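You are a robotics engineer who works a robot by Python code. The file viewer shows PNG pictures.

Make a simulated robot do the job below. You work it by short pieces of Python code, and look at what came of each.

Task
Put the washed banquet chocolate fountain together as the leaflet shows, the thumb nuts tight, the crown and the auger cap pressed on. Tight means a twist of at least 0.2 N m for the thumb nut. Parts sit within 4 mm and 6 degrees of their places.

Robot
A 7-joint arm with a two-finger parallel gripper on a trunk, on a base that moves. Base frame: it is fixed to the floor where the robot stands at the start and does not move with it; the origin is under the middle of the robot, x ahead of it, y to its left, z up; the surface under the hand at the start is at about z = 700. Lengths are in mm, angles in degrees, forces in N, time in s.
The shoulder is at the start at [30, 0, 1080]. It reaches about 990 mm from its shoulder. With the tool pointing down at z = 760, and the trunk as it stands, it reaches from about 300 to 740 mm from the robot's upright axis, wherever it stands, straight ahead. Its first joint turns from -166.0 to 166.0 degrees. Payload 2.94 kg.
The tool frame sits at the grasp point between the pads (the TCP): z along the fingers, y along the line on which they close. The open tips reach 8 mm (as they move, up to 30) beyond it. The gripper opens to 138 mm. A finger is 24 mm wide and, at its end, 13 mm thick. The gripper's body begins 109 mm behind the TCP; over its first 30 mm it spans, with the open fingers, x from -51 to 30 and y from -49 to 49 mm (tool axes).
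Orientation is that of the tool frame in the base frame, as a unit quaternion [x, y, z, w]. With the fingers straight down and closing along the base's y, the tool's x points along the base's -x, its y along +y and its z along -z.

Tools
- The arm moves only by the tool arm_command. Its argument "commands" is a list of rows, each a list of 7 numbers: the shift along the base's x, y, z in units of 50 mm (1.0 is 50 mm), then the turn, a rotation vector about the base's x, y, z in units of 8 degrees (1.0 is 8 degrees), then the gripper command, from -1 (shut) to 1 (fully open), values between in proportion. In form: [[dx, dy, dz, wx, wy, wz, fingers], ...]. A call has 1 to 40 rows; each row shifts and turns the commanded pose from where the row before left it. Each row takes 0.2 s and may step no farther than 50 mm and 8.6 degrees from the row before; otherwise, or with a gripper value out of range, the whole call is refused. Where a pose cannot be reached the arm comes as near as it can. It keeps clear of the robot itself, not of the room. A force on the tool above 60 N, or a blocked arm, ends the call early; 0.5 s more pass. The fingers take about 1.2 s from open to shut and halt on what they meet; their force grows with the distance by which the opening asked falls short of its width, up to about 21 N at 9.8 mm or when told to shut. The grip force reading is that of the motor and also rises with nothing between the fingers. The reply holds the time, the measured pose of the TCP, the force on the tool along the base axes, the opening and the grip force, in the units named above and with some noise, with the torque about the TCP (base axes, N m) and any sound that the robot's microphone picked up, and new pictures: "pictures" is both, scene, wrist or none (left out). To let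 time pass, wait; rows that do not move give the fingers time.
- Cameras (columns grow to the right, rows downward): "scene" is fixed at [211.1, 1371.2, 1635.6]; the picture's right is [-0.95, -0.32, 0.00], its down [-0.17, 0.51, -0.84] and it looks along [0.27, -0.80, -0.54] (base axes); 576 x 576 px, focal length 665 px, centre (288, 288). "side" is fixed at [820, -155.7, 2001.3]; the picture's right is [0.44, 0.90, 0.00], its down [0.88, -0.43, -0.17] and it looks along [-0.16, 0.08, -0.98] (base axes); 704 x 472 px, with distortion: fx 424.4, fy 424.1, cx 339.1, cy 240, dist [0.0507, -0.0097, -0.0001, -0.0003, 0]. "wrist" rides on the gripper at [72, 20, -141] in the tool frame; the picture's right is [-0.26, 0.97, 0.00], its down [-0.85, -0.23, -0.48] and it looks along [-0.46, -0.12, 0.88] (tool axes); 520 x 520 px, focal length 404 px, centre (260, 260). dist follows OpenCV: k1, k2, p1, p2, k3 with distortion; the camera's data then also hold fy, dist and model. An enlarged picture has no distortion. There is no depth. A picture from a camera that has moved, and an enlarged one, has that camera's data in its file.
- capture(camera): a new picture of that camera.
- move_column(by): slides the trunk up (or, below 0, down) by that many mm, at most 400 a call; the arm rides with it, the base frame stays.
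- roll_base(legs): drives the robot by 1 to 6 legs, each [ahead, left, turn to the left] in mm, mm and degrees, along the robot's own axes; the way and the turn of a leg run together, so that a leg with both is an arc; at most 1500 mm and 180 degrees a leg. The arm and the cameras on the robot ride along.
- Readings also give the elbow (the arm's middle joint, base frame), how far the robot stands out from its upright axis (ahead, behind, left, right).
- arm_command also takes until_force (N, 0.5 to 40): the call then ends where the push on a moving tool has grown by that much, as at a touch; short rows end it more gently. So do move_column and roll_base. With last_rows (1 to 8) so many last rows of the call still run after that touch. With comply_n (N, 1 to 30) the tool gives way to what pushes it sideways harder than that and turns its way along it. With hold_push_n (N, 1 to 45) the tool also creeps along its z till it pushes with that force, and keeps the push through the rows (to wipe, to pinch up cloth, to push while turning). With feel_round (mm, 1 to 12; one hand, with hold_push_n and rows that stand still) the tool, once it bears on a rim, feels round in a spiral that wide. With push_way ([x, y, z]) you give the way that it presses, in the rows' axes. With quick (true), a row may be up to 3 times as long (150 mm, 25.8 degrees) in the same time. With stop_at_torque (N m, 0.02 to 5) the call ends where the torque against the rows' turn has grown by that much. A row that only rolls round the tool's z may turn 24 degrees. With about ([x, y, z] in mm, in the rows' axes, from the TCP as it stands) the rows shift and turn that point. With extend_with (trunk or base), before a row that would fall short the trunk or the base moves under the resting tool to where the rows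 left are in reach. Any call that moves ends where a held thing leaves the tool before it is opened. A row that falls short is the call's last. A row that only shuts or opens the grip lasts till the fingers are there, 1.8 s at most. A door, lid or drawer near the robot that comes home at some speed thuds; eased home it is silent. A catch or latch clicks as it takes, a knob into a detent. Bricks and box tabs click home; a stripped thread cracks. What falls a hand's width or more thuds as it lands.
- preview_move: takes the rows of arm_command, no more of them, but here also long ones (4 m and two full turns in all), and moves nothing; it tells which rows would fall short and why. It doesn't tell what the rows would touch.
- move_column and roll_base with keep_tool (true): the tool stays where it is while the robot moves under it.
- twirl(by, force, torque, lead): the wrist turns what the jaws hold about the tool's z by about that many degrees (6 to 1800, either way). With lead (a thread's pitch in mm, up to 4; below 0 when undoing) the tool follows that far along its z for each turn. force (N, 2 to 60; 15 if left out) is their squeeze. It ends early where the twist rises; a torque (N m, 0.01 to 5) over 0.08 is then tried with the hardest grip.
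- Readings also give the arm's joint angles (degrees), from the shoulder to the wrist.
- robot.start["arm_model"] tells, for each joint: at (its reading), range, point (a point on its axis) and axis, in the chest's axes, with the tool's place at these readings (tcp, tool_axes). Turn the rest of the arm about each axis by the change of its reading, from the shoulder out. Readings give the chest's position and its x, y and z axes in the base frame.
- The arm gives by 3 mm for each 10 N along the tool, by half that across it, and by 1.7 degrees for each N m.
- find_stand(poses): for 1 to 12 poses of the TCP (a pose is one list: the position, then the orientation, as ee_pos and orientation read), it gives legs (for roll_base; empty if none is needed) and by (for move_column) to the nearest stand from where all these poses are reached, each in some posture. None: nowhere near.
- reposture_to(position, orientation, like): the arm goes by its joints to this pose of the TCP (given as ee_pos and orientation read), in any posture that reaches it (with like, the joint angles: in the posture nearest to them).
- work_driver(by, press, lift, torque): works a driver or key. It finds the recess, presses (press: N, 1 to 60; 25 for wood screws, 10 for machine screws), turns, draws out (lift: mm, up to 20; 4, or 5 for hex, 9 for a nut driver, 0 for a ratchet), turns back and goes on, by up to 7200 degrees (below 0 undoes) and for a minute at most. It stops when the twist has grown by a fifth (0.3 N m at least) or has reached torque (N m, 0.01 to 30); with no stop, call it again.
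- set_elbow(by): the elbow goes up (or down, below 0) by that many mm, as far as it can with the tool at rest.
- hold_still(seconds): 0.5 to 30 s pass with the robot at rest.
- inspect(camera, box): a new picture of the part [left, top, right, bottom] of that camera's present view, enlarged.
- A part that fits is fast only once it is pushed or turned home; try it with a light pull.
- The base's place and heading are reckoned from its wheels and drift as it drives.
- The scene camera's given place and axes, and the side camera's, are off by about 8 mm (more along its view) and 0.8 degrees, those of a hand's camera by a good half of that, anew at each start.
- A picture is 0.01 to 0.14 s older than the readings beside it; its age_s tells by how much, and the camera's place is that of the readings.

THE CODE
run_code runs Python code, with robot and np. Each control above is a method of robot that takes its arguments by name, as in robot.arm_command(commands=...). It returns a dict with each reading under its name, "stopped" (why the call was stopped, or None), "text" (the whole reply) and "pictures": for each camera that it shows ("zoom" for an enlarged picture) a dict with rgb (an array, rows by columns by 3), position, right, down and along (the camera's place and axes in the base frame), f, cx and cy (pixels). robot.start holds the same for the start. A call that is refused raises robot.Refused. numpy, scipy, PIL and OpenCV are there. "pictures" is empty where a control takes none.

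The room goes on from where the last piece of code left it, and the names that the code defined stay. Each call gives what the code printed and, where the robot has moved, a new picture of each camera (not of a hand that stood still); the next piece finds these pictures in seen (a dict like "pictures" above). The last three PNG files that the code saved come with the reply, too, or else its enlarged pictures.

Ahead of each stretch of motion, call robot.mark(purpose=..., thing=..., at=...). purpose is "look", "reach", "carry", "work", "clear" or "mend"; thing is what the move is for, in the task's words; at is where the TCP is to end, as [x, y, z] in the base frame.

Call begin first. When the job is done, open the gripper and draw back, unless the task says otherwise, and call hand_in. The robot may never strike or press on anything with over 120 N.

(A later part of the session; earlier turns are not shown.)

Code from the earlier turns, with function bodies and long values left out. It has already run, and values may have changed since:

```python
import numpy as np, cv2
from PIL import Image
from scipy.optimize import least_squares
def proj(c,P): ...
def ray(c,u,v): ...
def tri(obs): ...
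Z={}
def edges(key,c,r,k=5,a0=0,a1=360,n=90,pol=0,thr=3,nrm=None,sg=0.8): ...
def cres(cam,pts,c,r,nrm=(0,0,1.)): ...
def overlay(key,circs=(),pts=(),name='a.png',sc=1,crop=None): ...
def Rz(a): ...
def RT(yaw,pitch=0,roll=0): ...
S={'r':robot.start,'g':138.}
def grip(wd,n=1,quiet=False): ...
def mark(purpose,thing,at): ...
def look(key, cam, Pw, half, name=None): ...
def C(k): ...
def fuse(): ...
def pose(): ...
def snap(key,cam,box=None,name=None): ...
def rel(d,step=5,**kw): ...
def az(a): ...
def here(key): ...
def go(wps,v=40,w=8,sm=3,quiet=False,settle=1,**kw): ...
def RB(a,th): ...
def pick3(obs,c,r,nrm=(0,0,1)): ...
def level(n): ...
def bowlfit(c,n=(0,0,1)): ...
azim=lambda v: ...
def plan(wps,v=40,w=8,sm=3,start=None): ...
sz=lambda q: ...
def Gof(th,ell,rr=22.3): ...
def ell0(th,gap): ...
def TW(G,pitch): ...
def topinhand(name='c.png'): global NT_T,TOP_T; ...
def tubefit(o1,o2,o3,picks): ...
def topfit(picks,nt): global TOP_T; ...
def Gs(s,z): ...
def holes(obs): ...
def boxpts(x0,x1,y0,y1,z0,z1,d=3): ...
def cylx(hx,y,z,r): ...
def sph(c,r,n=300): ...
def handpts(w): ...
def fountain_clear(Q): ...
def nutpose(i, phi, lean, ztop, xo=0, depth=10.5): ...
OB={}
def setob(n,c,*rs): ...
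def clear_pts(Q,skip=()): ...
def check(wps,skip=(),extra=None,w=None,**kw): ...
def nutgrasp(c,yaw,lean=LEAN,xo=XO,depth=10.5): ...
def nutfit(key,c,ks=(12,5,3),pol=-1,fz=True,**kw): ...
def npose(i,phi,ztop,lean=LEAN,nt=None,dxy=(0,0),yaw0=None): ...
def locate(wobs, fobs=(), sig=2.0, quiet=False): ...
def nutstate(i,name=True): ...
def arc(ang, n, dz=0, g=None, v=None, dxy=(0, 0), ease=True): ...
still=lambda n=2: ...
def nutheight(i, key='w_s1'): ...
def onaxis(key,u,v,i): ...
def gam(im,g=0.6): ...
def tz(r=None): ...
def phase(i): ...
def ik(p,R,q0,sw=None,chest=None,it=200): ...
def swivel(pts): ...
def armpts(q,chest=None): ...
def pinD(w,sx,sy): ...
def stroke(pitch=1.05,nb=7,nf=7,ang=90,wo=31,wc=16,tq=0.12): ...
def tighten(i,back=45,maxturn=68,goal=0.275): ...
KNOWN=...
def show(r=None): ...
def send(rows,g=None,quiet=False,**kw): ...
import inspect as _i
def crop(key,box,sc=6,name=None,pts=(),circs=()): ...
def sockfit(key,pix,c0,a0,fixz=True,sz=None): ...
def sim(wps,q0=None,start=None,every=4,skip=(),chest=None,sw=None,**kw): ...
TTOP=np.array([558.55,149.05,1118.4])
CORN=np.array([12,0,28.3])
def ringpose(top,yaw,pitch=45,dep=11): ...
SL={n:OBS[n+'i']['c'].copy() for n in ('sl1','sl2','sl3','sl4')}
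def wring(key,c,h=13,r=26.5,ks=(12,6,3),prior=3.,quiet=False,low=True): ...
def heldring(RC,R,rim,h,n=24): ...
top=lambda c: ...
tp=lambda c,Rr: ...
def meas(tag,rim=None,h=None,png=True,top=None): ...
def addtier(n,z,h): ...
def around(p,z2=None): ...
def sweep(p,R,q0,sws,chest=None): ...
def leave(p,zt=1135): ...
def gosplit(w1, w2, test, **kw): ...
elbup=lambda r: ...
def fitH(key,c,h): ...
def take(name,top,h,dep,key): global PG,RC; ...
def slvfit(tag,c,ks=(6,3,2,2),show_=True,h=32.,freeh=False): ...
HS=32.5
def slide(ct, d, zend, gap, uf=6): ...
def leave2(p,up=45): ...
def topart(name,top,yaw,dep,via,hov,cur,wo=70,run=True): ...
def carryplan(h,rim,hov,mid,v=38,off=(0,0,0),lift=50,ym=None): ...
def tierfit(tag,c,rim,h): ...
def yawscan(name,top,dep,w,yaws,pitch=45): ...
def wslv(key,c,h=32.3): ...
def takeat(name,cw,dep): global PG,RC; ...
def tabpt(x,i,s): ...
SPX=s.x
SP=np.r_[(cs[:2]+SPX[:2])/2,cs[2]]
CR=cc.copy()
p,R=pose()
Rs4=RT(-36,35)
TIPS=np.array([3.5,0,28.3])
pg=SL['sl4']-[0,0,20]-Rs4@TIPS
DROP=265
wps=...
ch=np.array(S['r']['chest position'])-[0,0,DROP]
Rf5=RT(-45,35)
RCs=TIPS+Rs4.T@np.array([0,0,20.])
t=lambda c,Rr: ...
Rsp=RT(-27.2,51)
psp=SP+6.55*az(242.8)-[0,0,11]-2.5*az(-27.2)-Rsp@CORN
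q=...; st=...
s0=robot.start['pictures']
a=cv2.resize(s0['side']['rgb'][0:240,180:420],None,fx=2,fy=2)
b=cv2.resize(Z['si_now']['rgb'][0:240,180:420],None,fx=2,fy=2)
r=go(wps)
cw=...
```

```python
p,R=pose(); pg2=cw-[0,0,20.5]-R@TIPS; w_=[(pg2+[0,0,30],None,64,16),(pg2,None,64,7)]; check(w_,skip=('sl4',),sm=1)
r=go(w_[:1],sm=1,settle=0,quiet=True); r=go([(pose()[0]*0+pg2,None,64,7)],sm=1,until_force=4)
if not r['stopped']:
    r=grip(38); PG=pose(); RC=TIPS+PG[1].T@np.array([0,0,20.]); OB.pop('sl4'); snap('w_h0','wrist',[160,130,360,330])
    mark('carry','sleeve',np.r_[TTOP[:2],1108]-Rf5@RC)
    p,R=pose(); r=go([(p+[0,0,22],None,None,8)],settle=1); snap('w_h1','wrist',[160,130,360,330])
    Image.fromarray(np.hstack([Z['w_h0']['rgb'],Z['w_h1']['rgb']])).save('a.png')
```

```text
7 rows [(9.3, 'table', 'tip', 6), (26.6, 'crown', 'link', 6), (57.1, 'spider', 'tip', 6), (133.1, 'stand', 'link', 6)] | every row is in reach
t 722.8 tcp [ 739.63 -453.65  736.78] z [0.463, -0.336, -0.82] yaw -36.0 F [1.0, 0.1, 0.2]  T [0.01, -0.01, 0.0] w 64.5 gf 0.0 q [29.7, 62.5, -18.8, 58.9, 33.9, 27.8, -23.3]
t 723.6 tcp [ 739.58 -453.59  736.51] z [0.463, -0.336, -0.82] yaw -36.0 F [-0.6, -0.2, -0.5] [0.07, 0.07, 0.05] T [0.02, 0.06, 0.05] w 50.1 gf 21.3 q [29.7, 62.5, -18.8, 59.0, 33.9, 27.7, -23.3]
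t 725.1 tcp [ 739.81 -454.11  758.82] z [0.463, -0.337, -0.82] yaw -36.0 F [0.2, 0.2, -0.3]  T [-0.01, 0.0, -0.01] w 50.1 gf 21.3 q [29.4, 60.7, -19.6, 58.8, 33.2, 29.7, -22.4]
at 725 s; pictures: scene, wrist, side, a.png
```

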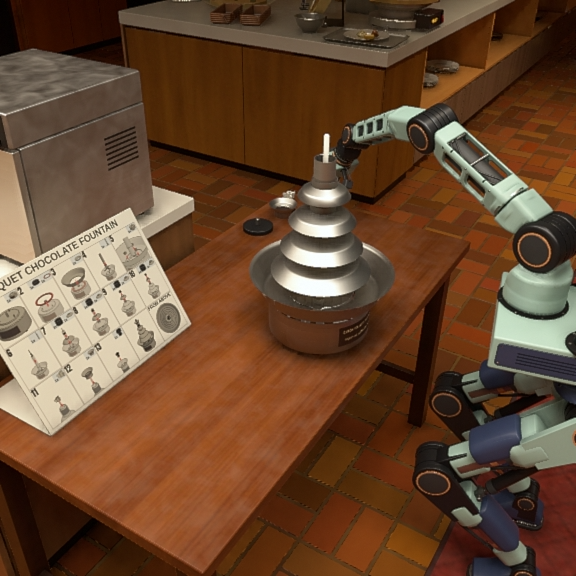

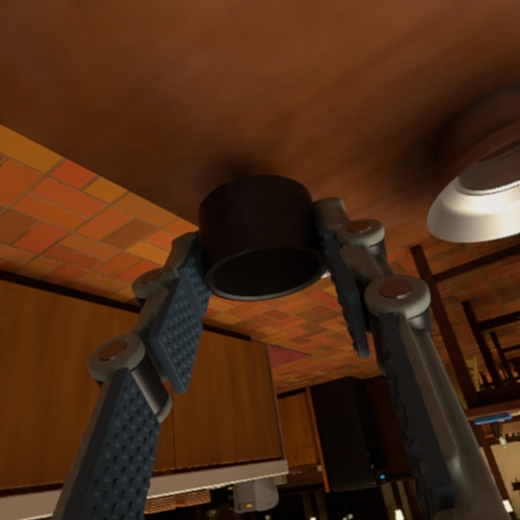

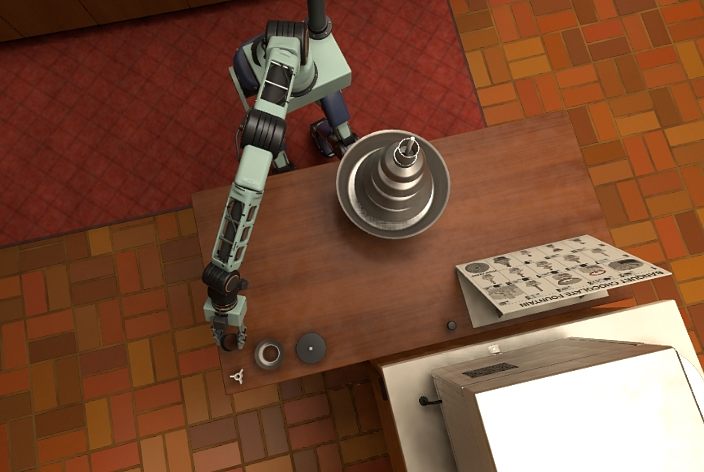

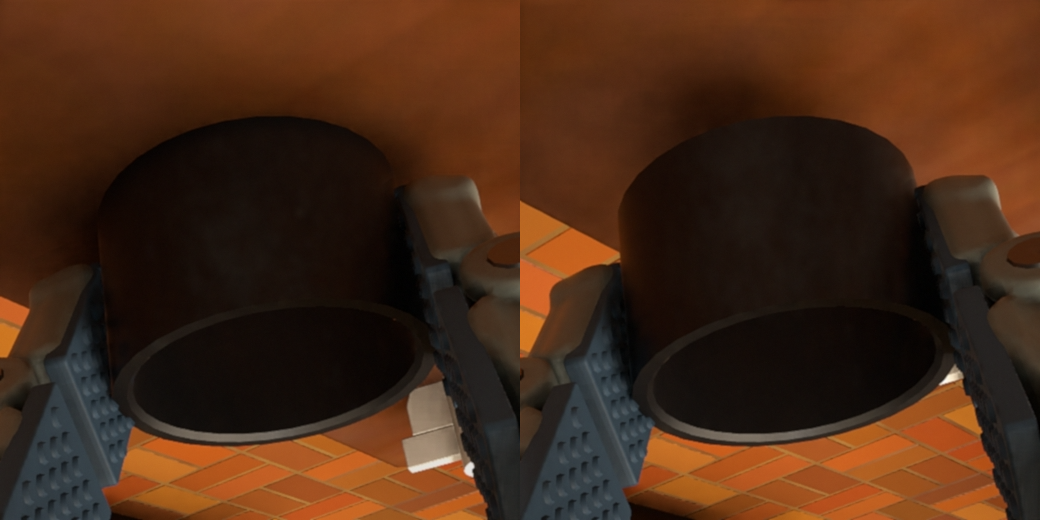

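```python
t=lambda c,Rr:np.array(c)-Rr@RC; HR=heldring(RC,PG[1],26.5,HS); p,R=pose()
wps=[(p+[-4,12,45],None,None,18),(t([680,-230,1080],Rs4),Rs4,None,36),(t([595,50,1224],Rf5),Rf5,None,36),(t([559,146,1220],Rf5),Rf5,None,26),(t([558.5,149,1202],Rf5),Rf5,None,14),(t(TTOP+[0,0,HS+8],Rf5),Rf5,None,16)]
check(wps,extra=HR,w=51,sm=3); r=go(wps,settle=2)
if not r['stopped']:
    c=meas('10'); Image.fromarray(np.hstack([overlay('si_n10',[(c,26.5),(TTOP,22.5)],[],None,2,(232,116,472,356)),overlay('sc_n10',[(c,26.5),(c-[0,0,HS],26.5)],[],None,2,(168,188,408,428))])).save('a.png')
```

```text
32 rows [(8.9, 'tube', 'held', 31), (13.3, 'auger', 'held', 28), (26.8, 'table', 'held', 0), (35.6, 'crown', 'tip', 0)] | every row is in reach
t 732.0 tcp [ 548.82  158.09 1162.67] z [0.409, -0.403, -0.819] yaw -44.7 F [0.4, 0.3, 1.0] [0.38, -0.32, -0.11] T [0.0, -0.02, 0.01] w 50.1 gf 20.8 q [-53.3, 3.5, -20.8, 81.1, -32.8, 87.3, 76.4]
at 732 s; pictures: scene, wrist, side, a.png
```

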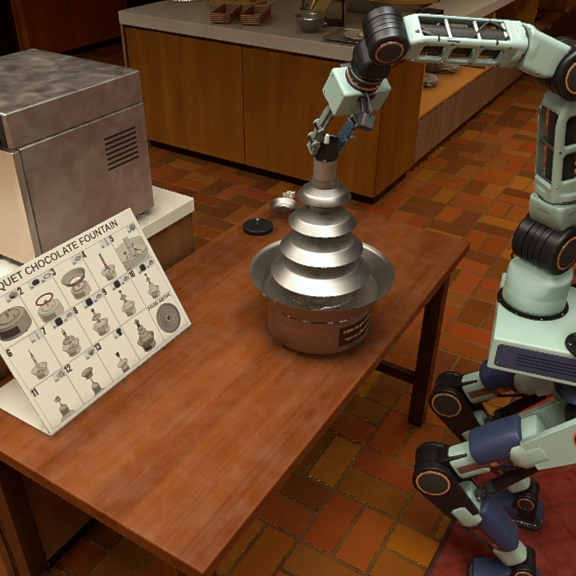

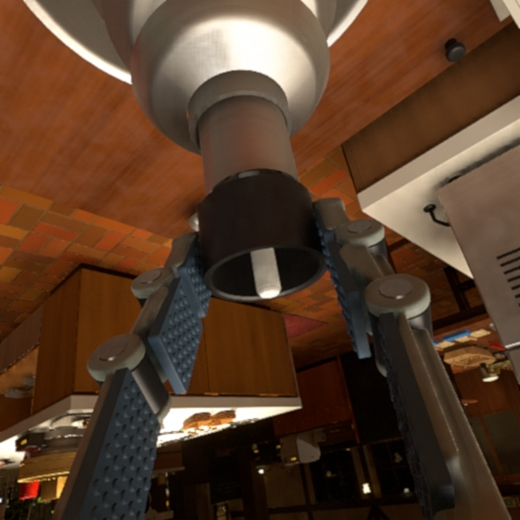

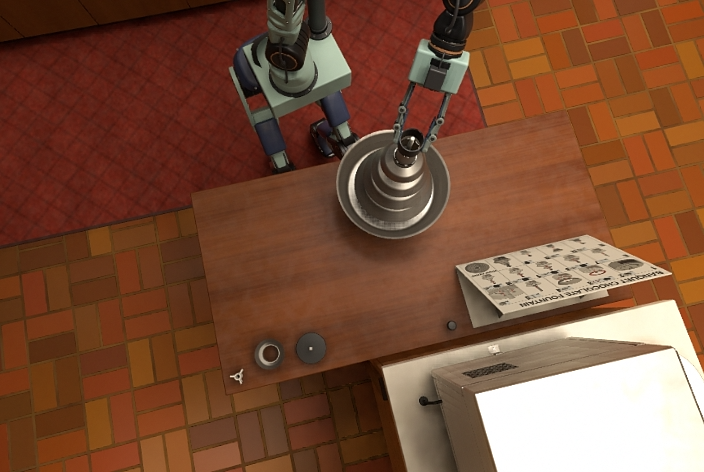

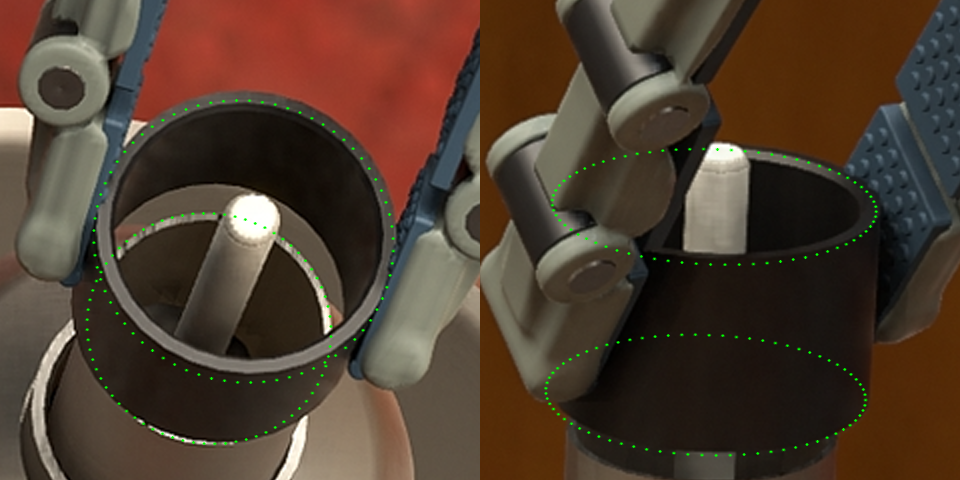

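```python
def multifit(spec,c,ks,tsig=3.,quiet=False,n0=(0,0)):
    # spec: (picture, depth below c, radius, edge options, late); one tilted axis for all circles
    x=np.r_[c,n0]; nn=lambda x:np.r_[x[3:5],1]/np.linalg.norm(np.r_[x[3:5],1])
    for i,k in enumerate(ks):
        E=[(key,edges(key,x[:3]-nn(x)*d,r,k=k,nrm=nn(x),n=60,**kw),d,r) for key,d,r,kw,late in spec if i>0 or not late]
        s=least_squares(lambda x:np.concatenate([cres(C(key),e,x[:3]-nn(x)*d,r,nn(x)) for key,e,d,r in E if len(e)]+[np.degrees(x[3:5])/tsig]),x,loss='cauchy',f_scale=.5,x_scale=[1,1,1,.01,.01]); x=s.x
    if not quiet: print('top',x[:3],'tilt',np.degrees(x[3:5]),'med %.2f'%np.median(abs(s.fun)),[len(e[1]) for e in E])
    return x[:3],nn(x)
b=azim(C('sc_n10')['position']-c); a=azim(c-C('si_n10')['position']); h=32.8
spec=[('si_n10',0,24.15,dict(pol=1),0),('si_n10',0,26.5,{},1),('si_n10',h-1,23.05,dict(a0=a-55,a1=a+55,thr=2),1),('si_n10',h,26.5,dict(a0=a+130,a1=a+230,thr=2),1),
      ('sc_n10',0,24.15,dict(a0=b-20,a1=b+150,pol=1,thr=1),0),('sc_n10',h,26.5,dict(a0=b-50,a1=b+70,thr=1),0)]
ct,n=multifit(spec,c+[-1,1,.5],(6,3,2,2)); d=ct-n*h-TTOP; print(d)
Image.fromarray(np.hstack([overlay('si_n10',[(ct,26.5,n),(ct,24.15,n),(ct-n*(h-1),23,n),(ct-n*h,26.5,n)],[],None,2,(232,116,472,356)),overlay('sc_n10',[(ct,26.5,n),(ct,24.15,n),(ct-n*h,26.5,n)],[],None,2,(168,188,408,428))])).save('a.png')
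```

```text
top [ 557.34  149.6  1158.77] tilt [-0.02 -0.12] med 0.14 [60, 56, 57, 60, 25, 56]
[-1.2   0.62  7.57]
at 732 s; pictures: a.png
```

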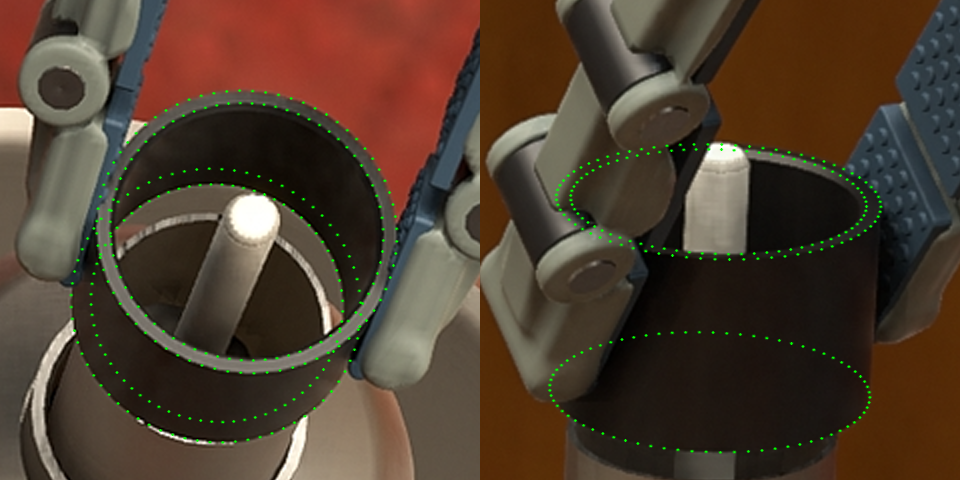

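```python
p,R=pose(); TZ=ct[2]-p[2]; q_=p+[-d[0],-d[1],-4.5]
r=go([(q_,None,None,3),(q_-[0,0,39],None,None,5),(q_-[0,0,54],None,None,2.5)],sm=1,settle=0,until_force=6); print('top z %.1f'%(pose()[0][2]+TZ))
look('sc_e','scene',np.r_[TTOP[:2],1100],60,'a.png')
```

```text
>> ["stopped in row 15: the force on the tool changed by as much as was asked; the commanded pose now lies on the row's line, as far along as the tool got"]
t 735.6 tcp [ 549.46  158.45 1112.8 ] z [0.409, -0.402, -0.819] yaw -44.7 F [0.3, 0.7, 0.6]  T [-0.02, -0.03, 0.03] w 50.1 gf 21.2 q [-53.0, 2.5, -20.1, 90.4, -33.7, 80.5, 81.4]
top z 1108.9
at 736 s; pictures: scene, wrist, side, a.png
```

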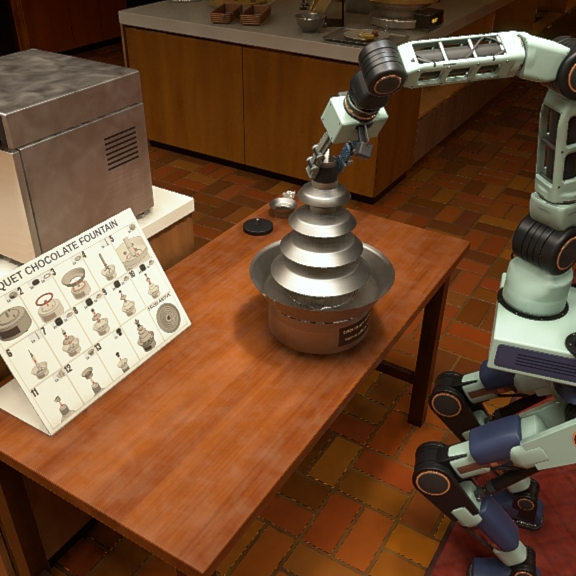

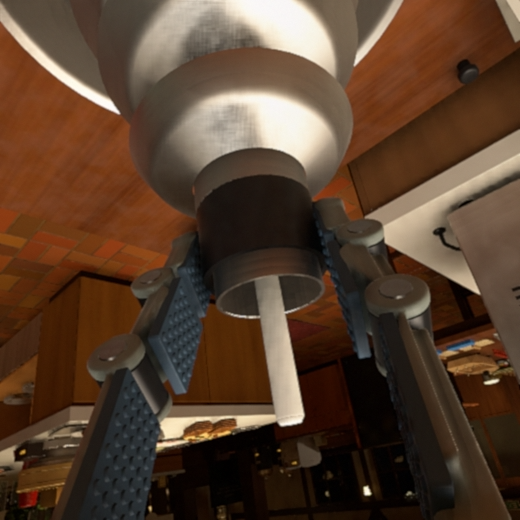

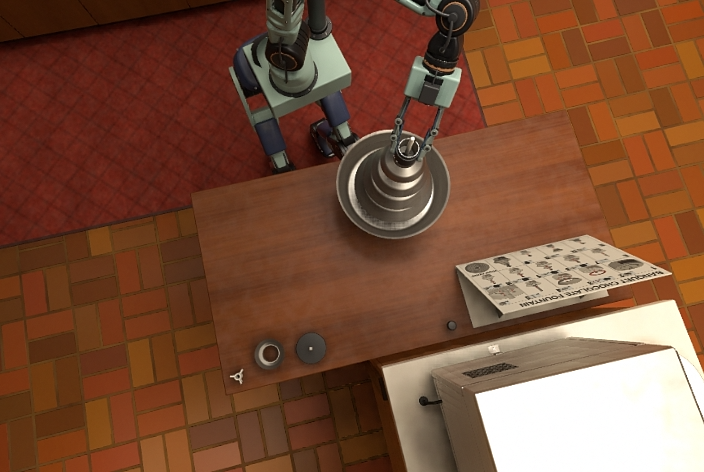

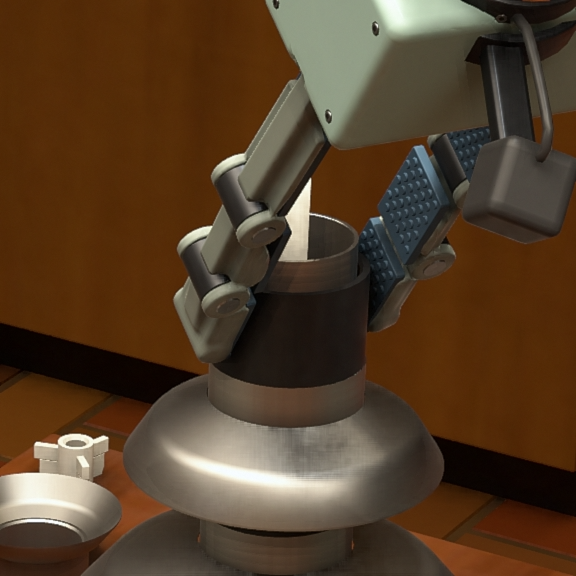

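```python
setob('f_s4',TTOP,(26.5,1074,1108.5))
snap('sc_l1','scene',[20,335,130,445],'a.png'); snap('sc_l2','scene',[100,275,200,375],'b.png')
```

```text
at 736 s; pictures: a.png, b.png
```

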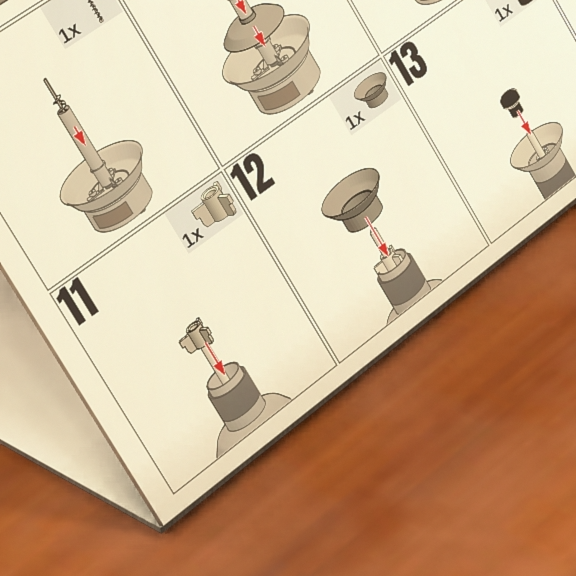

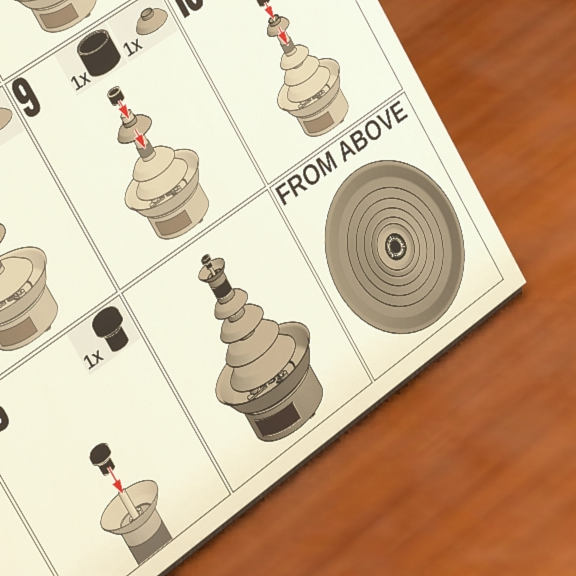

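```python
def upc(key,box,sc,rot=0):
    im=cv2.resize(Z[key]['rgb'][box[1]:box[3],box[0]:box[2]],None,fx=sc,fy=sc,interpolation=cv2.INTER_CUBIC)
    if rot: h,w=im.shape[:2]; im=cv2.warpAffine(im,cv2.getRotationMatrix2D((w/2,h/2),rot,1),(w,h))
    return im
snap('sc_l3','scene',[122,272,218,368]); snap('sc_l4','scene',[36,340,132,436]); snap('sc_l5','scene',[80,205,176,301],'c.png')
u,v=proj(C('sc_l3'),C('sc_l2')['position']+ray(C('sc_l2'),396,247)*1000)[0]; u,v=int(u),int(v)
u2,v2=proj(C('sc_l4'),C('sc_l1')['position']+ray(C('sc_l1'),392,262)*1000)[0]; u2,v2=int(u2),int(v2)
u3,v3=proj(C('sc_l4'),C('sc_l1')['position']+ray(C('sc_l1'),110,185)*1000)[0]; print(u3,v3)
Image.fromarray(np.hstack([upc('sc_l3',(u-30,v-30,u+30,v+30),9),upc('sc_l4',(u2-30,v2-30,u2+30,v2+30),9,-25)])).save('a.png'); print([k for k in Z if 'leaf' in k or 'lf' in k])
```

```text
30.06590595935222 181.97803134688178
['w_leaf']
at 736 s; pictures: c.png, a.png
```

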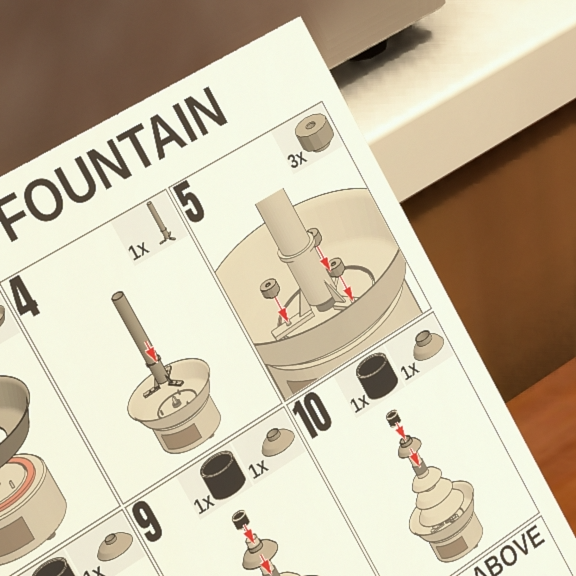

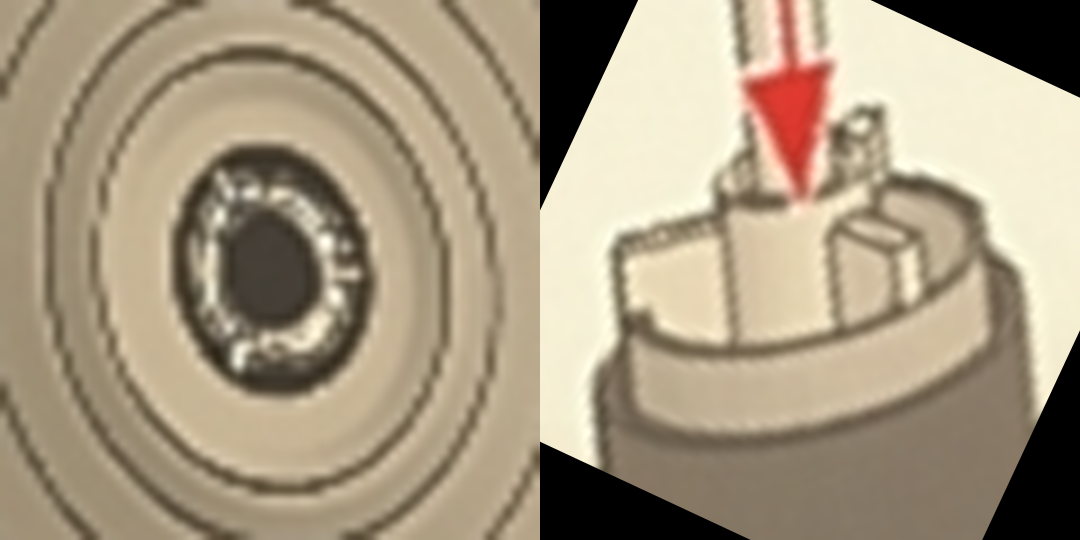

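```python
p,R=pose(); YSP=-27.2; Rsp=RT(YSP,51); DSP=12.5
def sppose(top,R): y=azim(R[:,2]); return np.array(top)-6.55*az(y+90)+0.5*az(y)-[0,0,DSP]-R@CORN
psp=sppose(SP,Rsp)
wps=[(p+[0,0,22]-R[:,2]*6,None,None,14),(p+[-12,12,105],None,None,35),([625,-20,1210],RT(-36,42),60,42),([765,-385,930],Rsp,48,42),(psp+[0,0,60],Rsp,48,38),(psp+[0,0,26],Rsp,48,20)]
S['g']=70; check(wps,skip=('f_s4',)); check(wps+[(psp,Rsp,46,10)],skip=('f_s4','spider','tube','auger','f_t4')); S['g']=38
mark('clear','sleeve',wps[1][0]); grip(70,quiet=True); mark('reach','spider',psp); r=go(wps)
look('w_sp','wrist',SP-[0,0,8],36); overlay('w_sp',[(SP,9.5)],[tabpt(SPX,i,sg) for i in range(3) for sg in (-1,1)],'a.png')
look('sc_au4','scene',TTOP+[0,0,25],50,'b.png'); look('si_au4','side',TTOP+[0,0,25],50,'c.png');
```

```text
30 rows [(11.7, 'tube', 'tip', 0), (14.5, 'spider', 'tip', 29), (18.0, 'f_t4', 'tip', 0), (22.6, 'auger', 'tip', 5)] | every row is in reach
32 rows [(10.8, 'table', 'tip', 31), (18.4, 'crown', 'link', 31), (37.6, 'f_s3', 'tip', 0), (71.3, 'f_t3', 'tip', 0)] | every row is in reach
t 742.8 tcp [ 830.   -486.12  763.19] z [0.689, -0.36, -0.629] yaw -27.7 F [-0.1, 0.5, 0.4]  T [0.03, 0.04, -0.02] w 47.9 gf 0.0 q [38.0, 72.6, -2.5, 39.8, 32.0, 19.6, -35.6]
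at 743 s; pictures: scene, wrist, side, a.png, b.png, c.png
```

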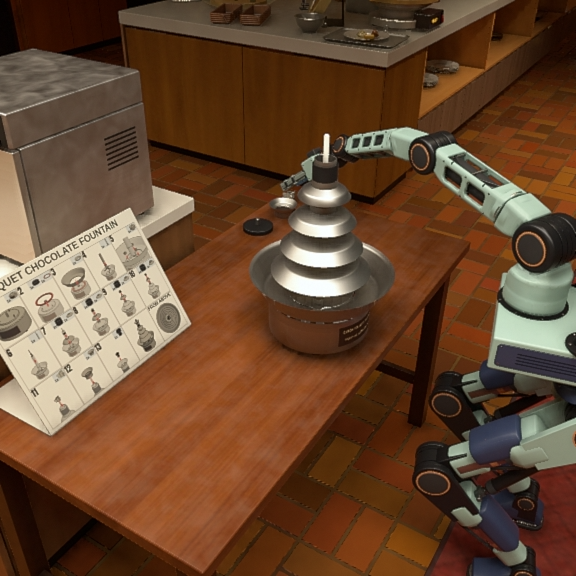

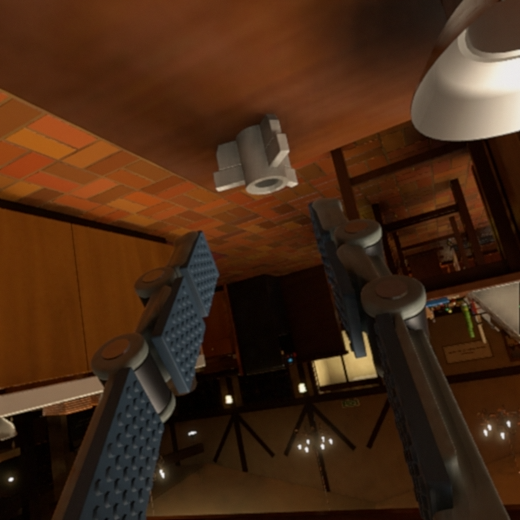

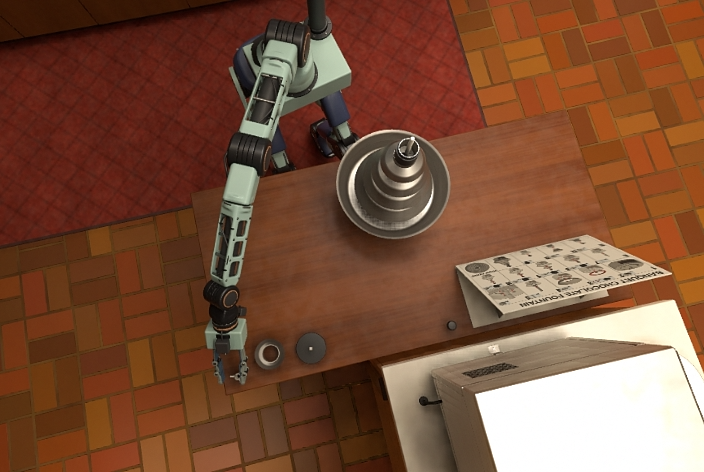

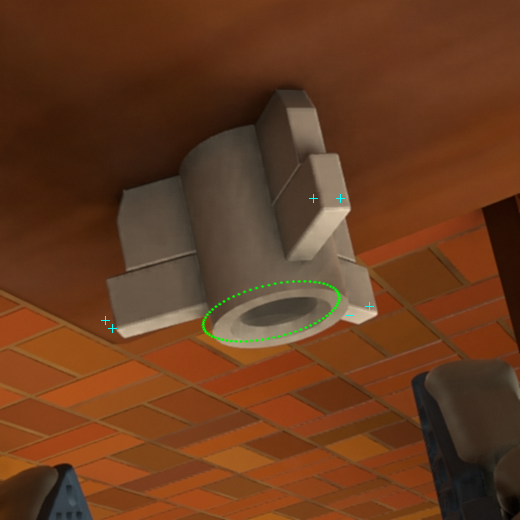

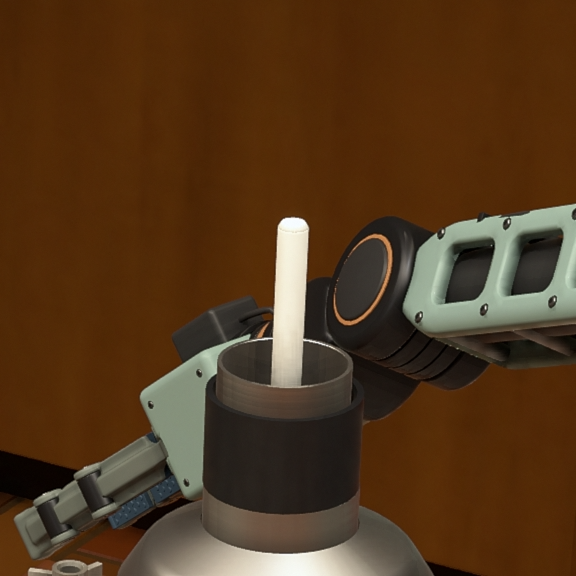

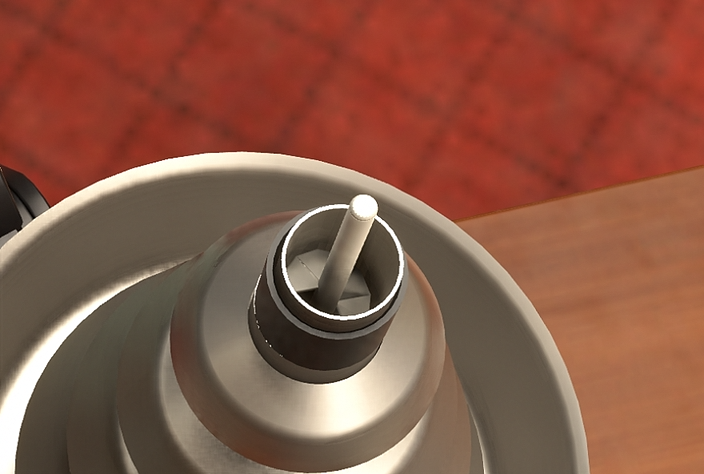

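```python
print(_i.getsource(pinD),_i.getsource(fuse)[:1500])
p,R=pose(); w=S['r']['gripper_width']; look('si_sp','side',SP+[0,0,20],40)
pins=[p+R@pinD(w,-1,sy) for sy in (-1,1)]; print([proj(C('si_sp'),x) for x in pins])
u,v=proj(C('si_sp'),SP)[0]; crop('si_sp',(int(u-130),int(v-130),int(u+70),int(v+60)),4,'a.png',pts=pins+[SP]); print(int(u-130),int(v-130))
crop('w_sp',(90,130,400,360),3,'b.png');
```

```text
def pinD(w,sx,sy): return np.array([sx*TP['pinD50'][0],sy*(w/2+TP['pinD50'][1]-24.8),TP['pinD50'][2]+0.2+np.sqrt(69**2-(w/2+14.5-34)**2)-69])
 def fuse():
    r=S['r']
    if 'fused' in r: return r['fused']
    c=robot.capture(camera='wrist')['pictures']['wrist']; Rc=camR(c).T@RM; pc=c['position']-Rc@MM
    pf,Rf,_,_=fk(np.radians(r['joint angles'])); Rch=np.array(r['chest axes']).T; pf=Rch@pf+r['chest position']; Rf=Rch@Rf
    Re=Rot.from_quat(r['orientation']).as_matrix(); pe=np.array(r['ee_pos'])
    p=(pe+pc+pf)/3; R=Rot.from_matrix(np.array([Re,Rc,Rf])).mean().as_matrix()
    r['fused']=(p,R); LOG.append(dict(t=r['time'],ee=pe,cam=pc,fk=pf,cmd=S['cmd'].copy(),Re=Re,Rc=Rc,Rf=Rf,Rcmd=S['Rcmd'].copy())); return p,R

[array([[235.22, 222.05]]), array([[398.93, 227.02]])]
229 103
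at 743 s; pictures: a.png, b.png
```

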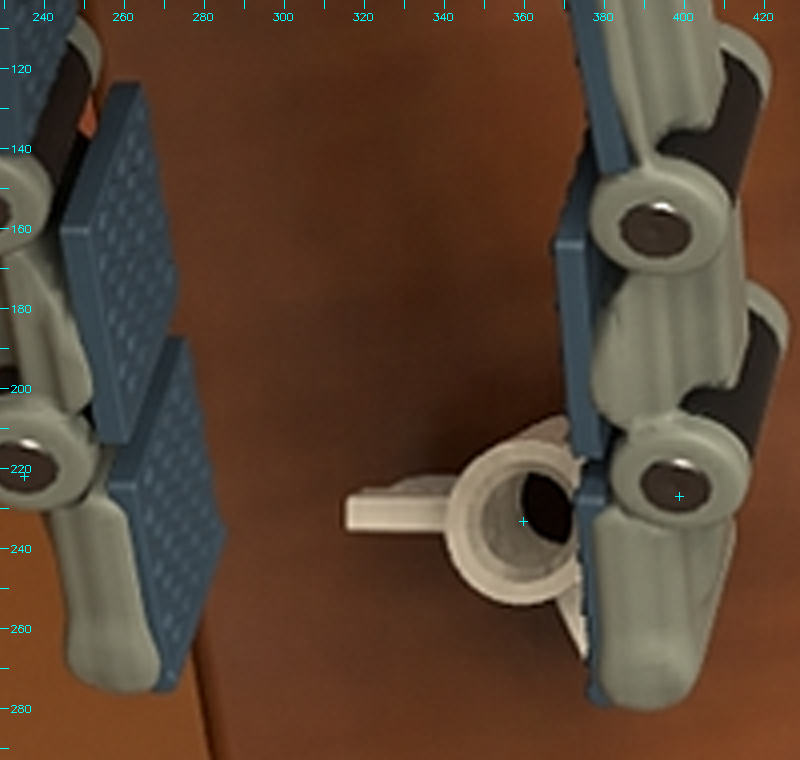

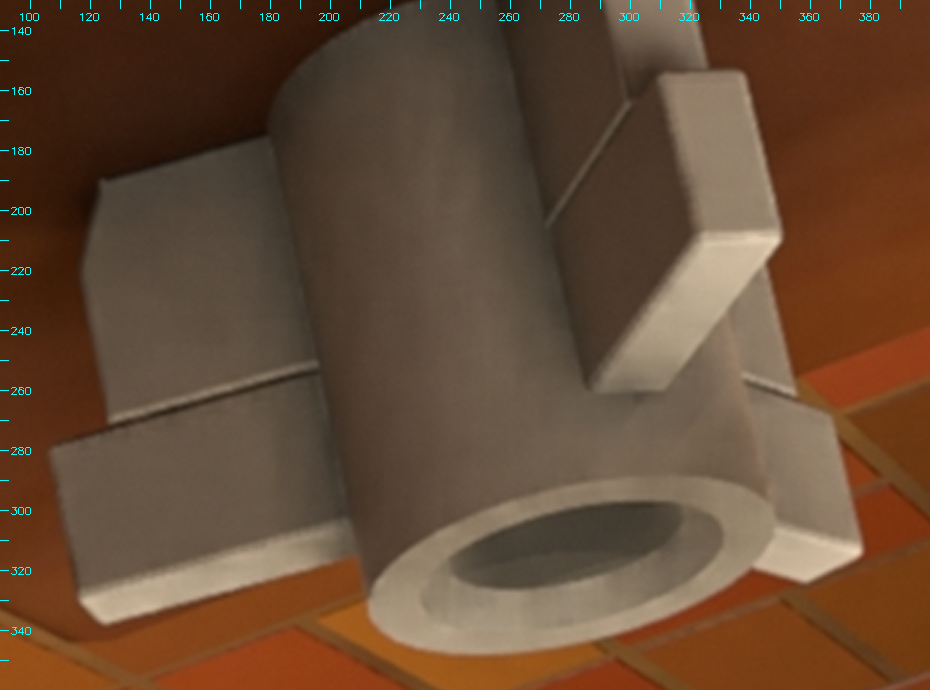

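```python
W=lambda x,y:(90+x/3,130+y/3)
wobs=[('w_sp',tabpt(SPX,2,-1),*W(79,597)),('w_sp',tabpt(SPX,2,1),*W(104,624)),('w_sp',tabpt(SPX,1,1),*W(699,233)),('w_sp',tabpt(SPX,1,-1),*W(781,235)),('w_sp',tabpt(SPX,0,1),*W(863,549)),('w_sp',SP,*W(572,565))]
print([np.round(proj(C('w_sp'),X)[0]-[u,v],1) for _,X,u,v in wobs])
fobs=[('si_sp',pinD(w,-1,1),229+676/4,103+485/4),('si_sp',pinD(w,-1,-1),229+23/4,103+465/4)]
pt,Rt=locate(wobs,fobs); print(pt-p); tgt=sppose(SP,Rt); print(tgt-pt, azim(Rt[:,2]))
```

```text
[array([-11.2,  -8.8]), array([-12.,  -9.]), array([-9.4, -8.8]), array([ -9.6, -10. ]), array([-8.6, -7. ]), array([-9.3, -5.7])]
pose error [-1.59 -0.26 -0.94  0.07  0.03 -0.13] res [-0.77 -1.01 -1.99 -1.45  0.85  0.63  0.43 -0.75  0.11  0.23  0.54  2.58 -0.87 -0.31 -1.21 -0.84] sd [0.18 0.14 0.13]
[-1.59 -0.26 -0.94]
[  1.92   1.44 -25.38] -27.66201525539246
at 743 s; pictures: none, as the robot has not moved
```

```python
r=go([(p+tgt-pt,None,43,6)],sm=1,until_force=4)
if not r['stopped']:
    r=grip(19); PG=pose(); OB.pop('spider')
    snap('w_h0','wrist',[190,150,330,290])
    mark('carry','spider',sppose(np.r_[TTOP[:2],1130.4],RT(-46.7,51)))
    p,R=pose(); r=go([(p+[0,0,20],None,None,7)],settle=1); snap('w_h1','wrist',[190,150,330,290])
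    Image.fromarray(np.hstack([Z['w_h0']['rgb'],Z['w_h1']['rgb']])).save('a.png'); look('si_sp2','side',SP+[0,0,20],40,'b.png')
```

```text
t 744.2 tcp [ 832.28 -484.32  737.28] z [0.689, -0.36, -0.629] yaw -27.6 F [0.5, -0.3, 0.2]  T [0.0, 0.02, -0.02] w 42.8 gf 0.1 q [38.2, 75.3, -1.5, 38.6, 32.0, 18.0, -36.5]
t 744.7 tcp [ 832.21 -484.3   737.31] z [0.689, -0.36, -0.629] yaw -27.6 F [0.2, -0.6, -0.3] [0.24, 0.1, 0.04] T [-0.01, -0.01, 0.0] w 31.5 gf 20.7 q [38.2, 75.3, -1.5, 38.6, 32.0, 18.0, -36.5]
t 746.1 tcp [ 832.22 -483.9   758.53] z [0.69, -0.36, -0.628] yaw -27.7 F [-0.3, 0.1, -0.5]  T [0.0, -0.01, 0.0] w 31.5 gf 20.9 q [37.8, 73.2, -2.5, 39.4, 31.7, 19.2, -35.2]
at 746 s; pictures: scene, wrist, side, a.png, b.png
```

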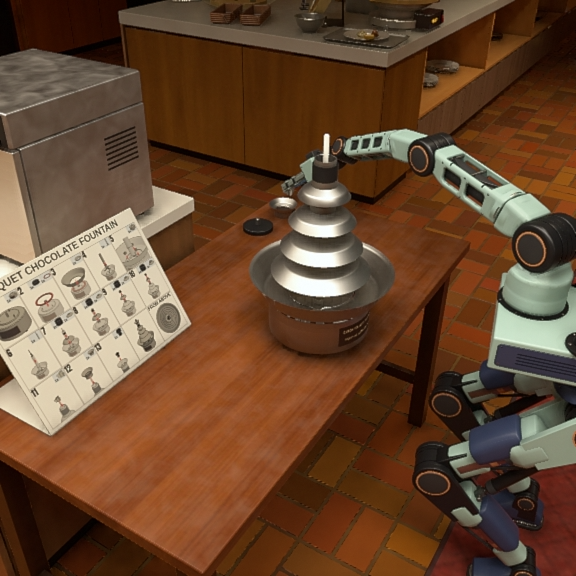

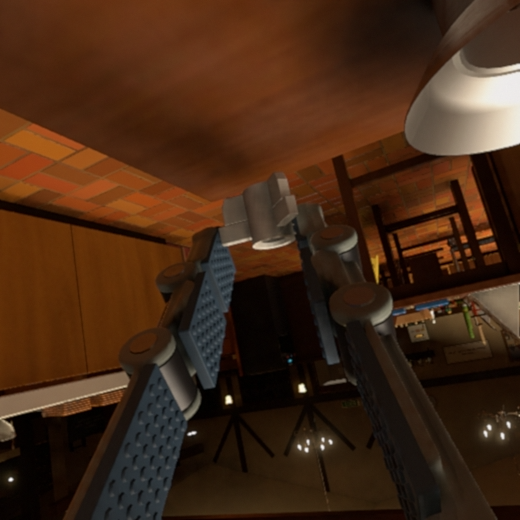

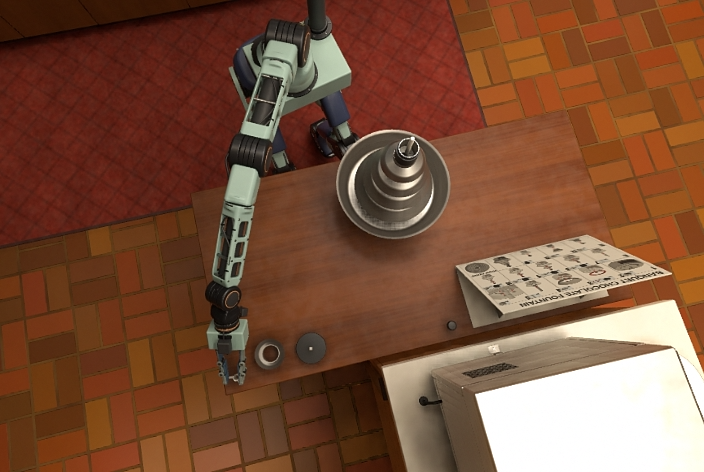

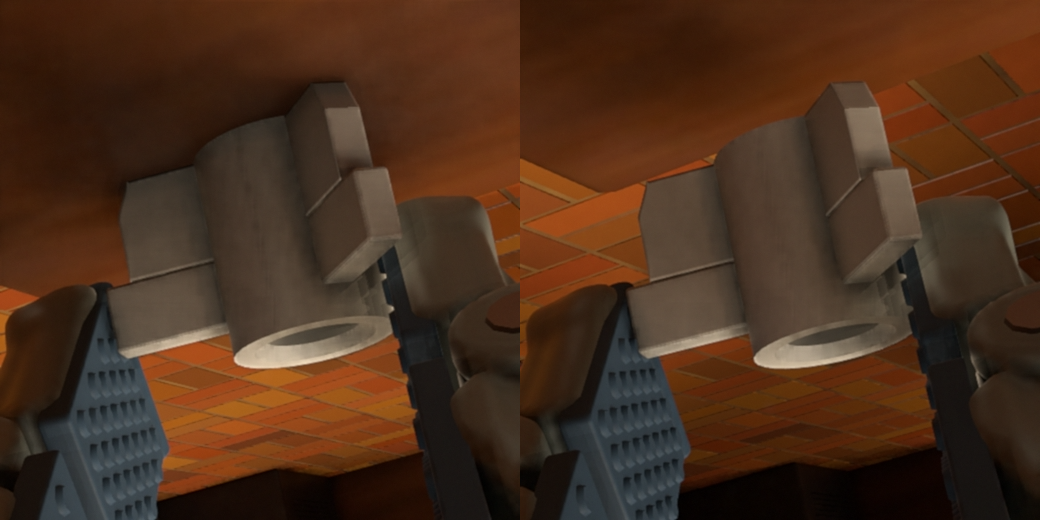

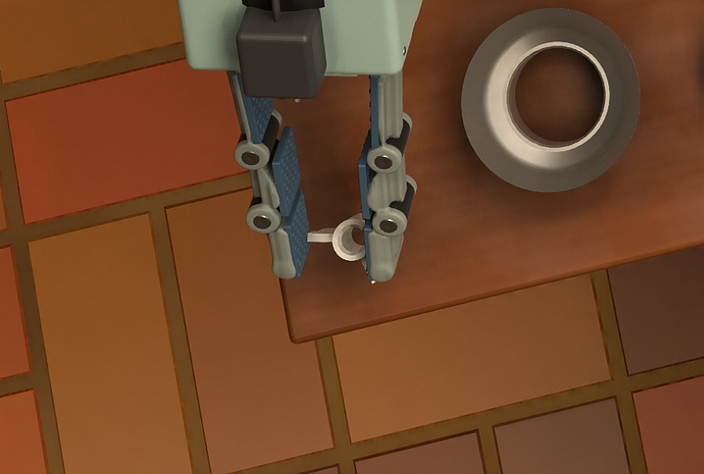

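```python
AT,res_=tri([(C('sc_au4'),293.5,222),(C('si_au4'),364.5,206.5)]); print(AT)
Rf6=Rz(-19.4)@PG[1]; p,R=pose(); RC=R.T@(np.zeros(3)-sppose(np.zeros(3),R)); t=lambda c,Rr:np.array(c)-Rr@RC
HR=np.repeat(np.array([RC+R.T@(rr*az(a)-[0,0,d]) for a in range(0,360,30) for rr,d in ((22.6,5),(20.5,24))]),2,0)
wps=[(p+[-14,18,35],None,None,16),(t([775,-370,930],R),R,None,32),(t([640,-30,1200],Rf6),Rf6,None,32),(t([562,140,1208],Rf6),Rf6,None,24),(t(AT+[0,0,24+7],Rf6),Rf6,None,8)]
check(wps,extra=HR,w=32,sm=4); q,st=sim(wps,every=5,sm=4); r=go(wps,sm=4,settle=2)
if not r['stopped']:
    c=meas('11',top=AT+[0,0,20]); p,R=pose(); c=p+R@RC; snap('w_h2','wrist',[180,130,340,290],'b.png')
    Image.fromarray(np.hstack([overlay('si_n11',[(c,9.5),(AT,4)],[],None,3,(272,156,432,316)),overlay('sc_n11',[(c,9.5),(c-[0,0,24],9.5),(AT,4)],[],None,3,(208,208,368,368))])).save('a.png')
```

```text
[ 557.92  148.92 1166.73]
36 rows [(12.1, 'auger', 'held', 32), (23.2, 'table', 'held', 0), (30.9, 'crown', 'link', 0), (55.7, 'tube', 'held', 35)] | every row is in reach
0 [ 831. -482.  762.] q [ 38.  72.  -2.  42.  32.  18. -36.] e 0.0 dq 2 sw 2 elbow [ 383. -173. 1040.] wrist [ 643. -384.  933.] table 99
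5 [ 800. -436.  840.] q [ 37.  54.   1.  64.  32.  13. -38.] e 0.0 dq 5 sw -1 elbow [ 352. -144. 1146.] wrist [ 613. -338. 1011.] table 99
10 [ 752. -348.  959.] q [ 25.  31. -10.  85.  30.  15. -28.] e 0.0 dq 5 sw 6 elbow [ 299.  -53. 1251.] wrist [ 567. -246. 1130.] table 99
15 [ 706. -231. 1053.] q [-20.  17. -48.  96.   5.  22.  10.] e 0.0 dq 10 sw 15 elbow [ 236.   63. 1298.] wrist [ 533. -109. 1224.] table 99
20 [ 660. -113. 1145.] q [-56.   4. -61.  94. -36.  47.  55.] e 0.0 dq 7 sw 4 elbow [ 153.   60. 1319.] wrist [ 503.   29. 1316.] table 99
25 [ 613.    2. 1215.] q [-68.   0. -51.  85. -47.  73.  69.] e 0.0 dq 4 sw 0 elbow [ 139.   55. 1321.] wrist [ 469.  157. 1386.] table 99
30 [ 564.  110. 1221.] q [-77.   1. -43.  83. -49.  87.  80.] e 0.0 dq 2 sw 1 elbow [ 135.   70. 1320.] wrist [ 420.  264. 1392.] table 99
35 [ 544.  155. 1212.] q [-80.   3. -40.  82. -49.  91.  84.] e 0.0 dq 0 sw 3 elbow [ 135.   86. 1319.] wrist [ 399.  309. 1383.] table 99
t 754.3 tcp [ 544.59  154.98 1211.63] z [0.529, -0.566, -0.632] yaw -46.7 F [-0.7, -0.2, 0.4] [0.13, -0.07, -0.04] T [-0.01, -0.03, 0.0] w 31.5 gf 20.7 q [-64.7, 2.8, -24.1, 82.5, -49.6, 91.3, 84.3]
at 754 s; pictures: scene, wrist, side, b.png, a.png
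```

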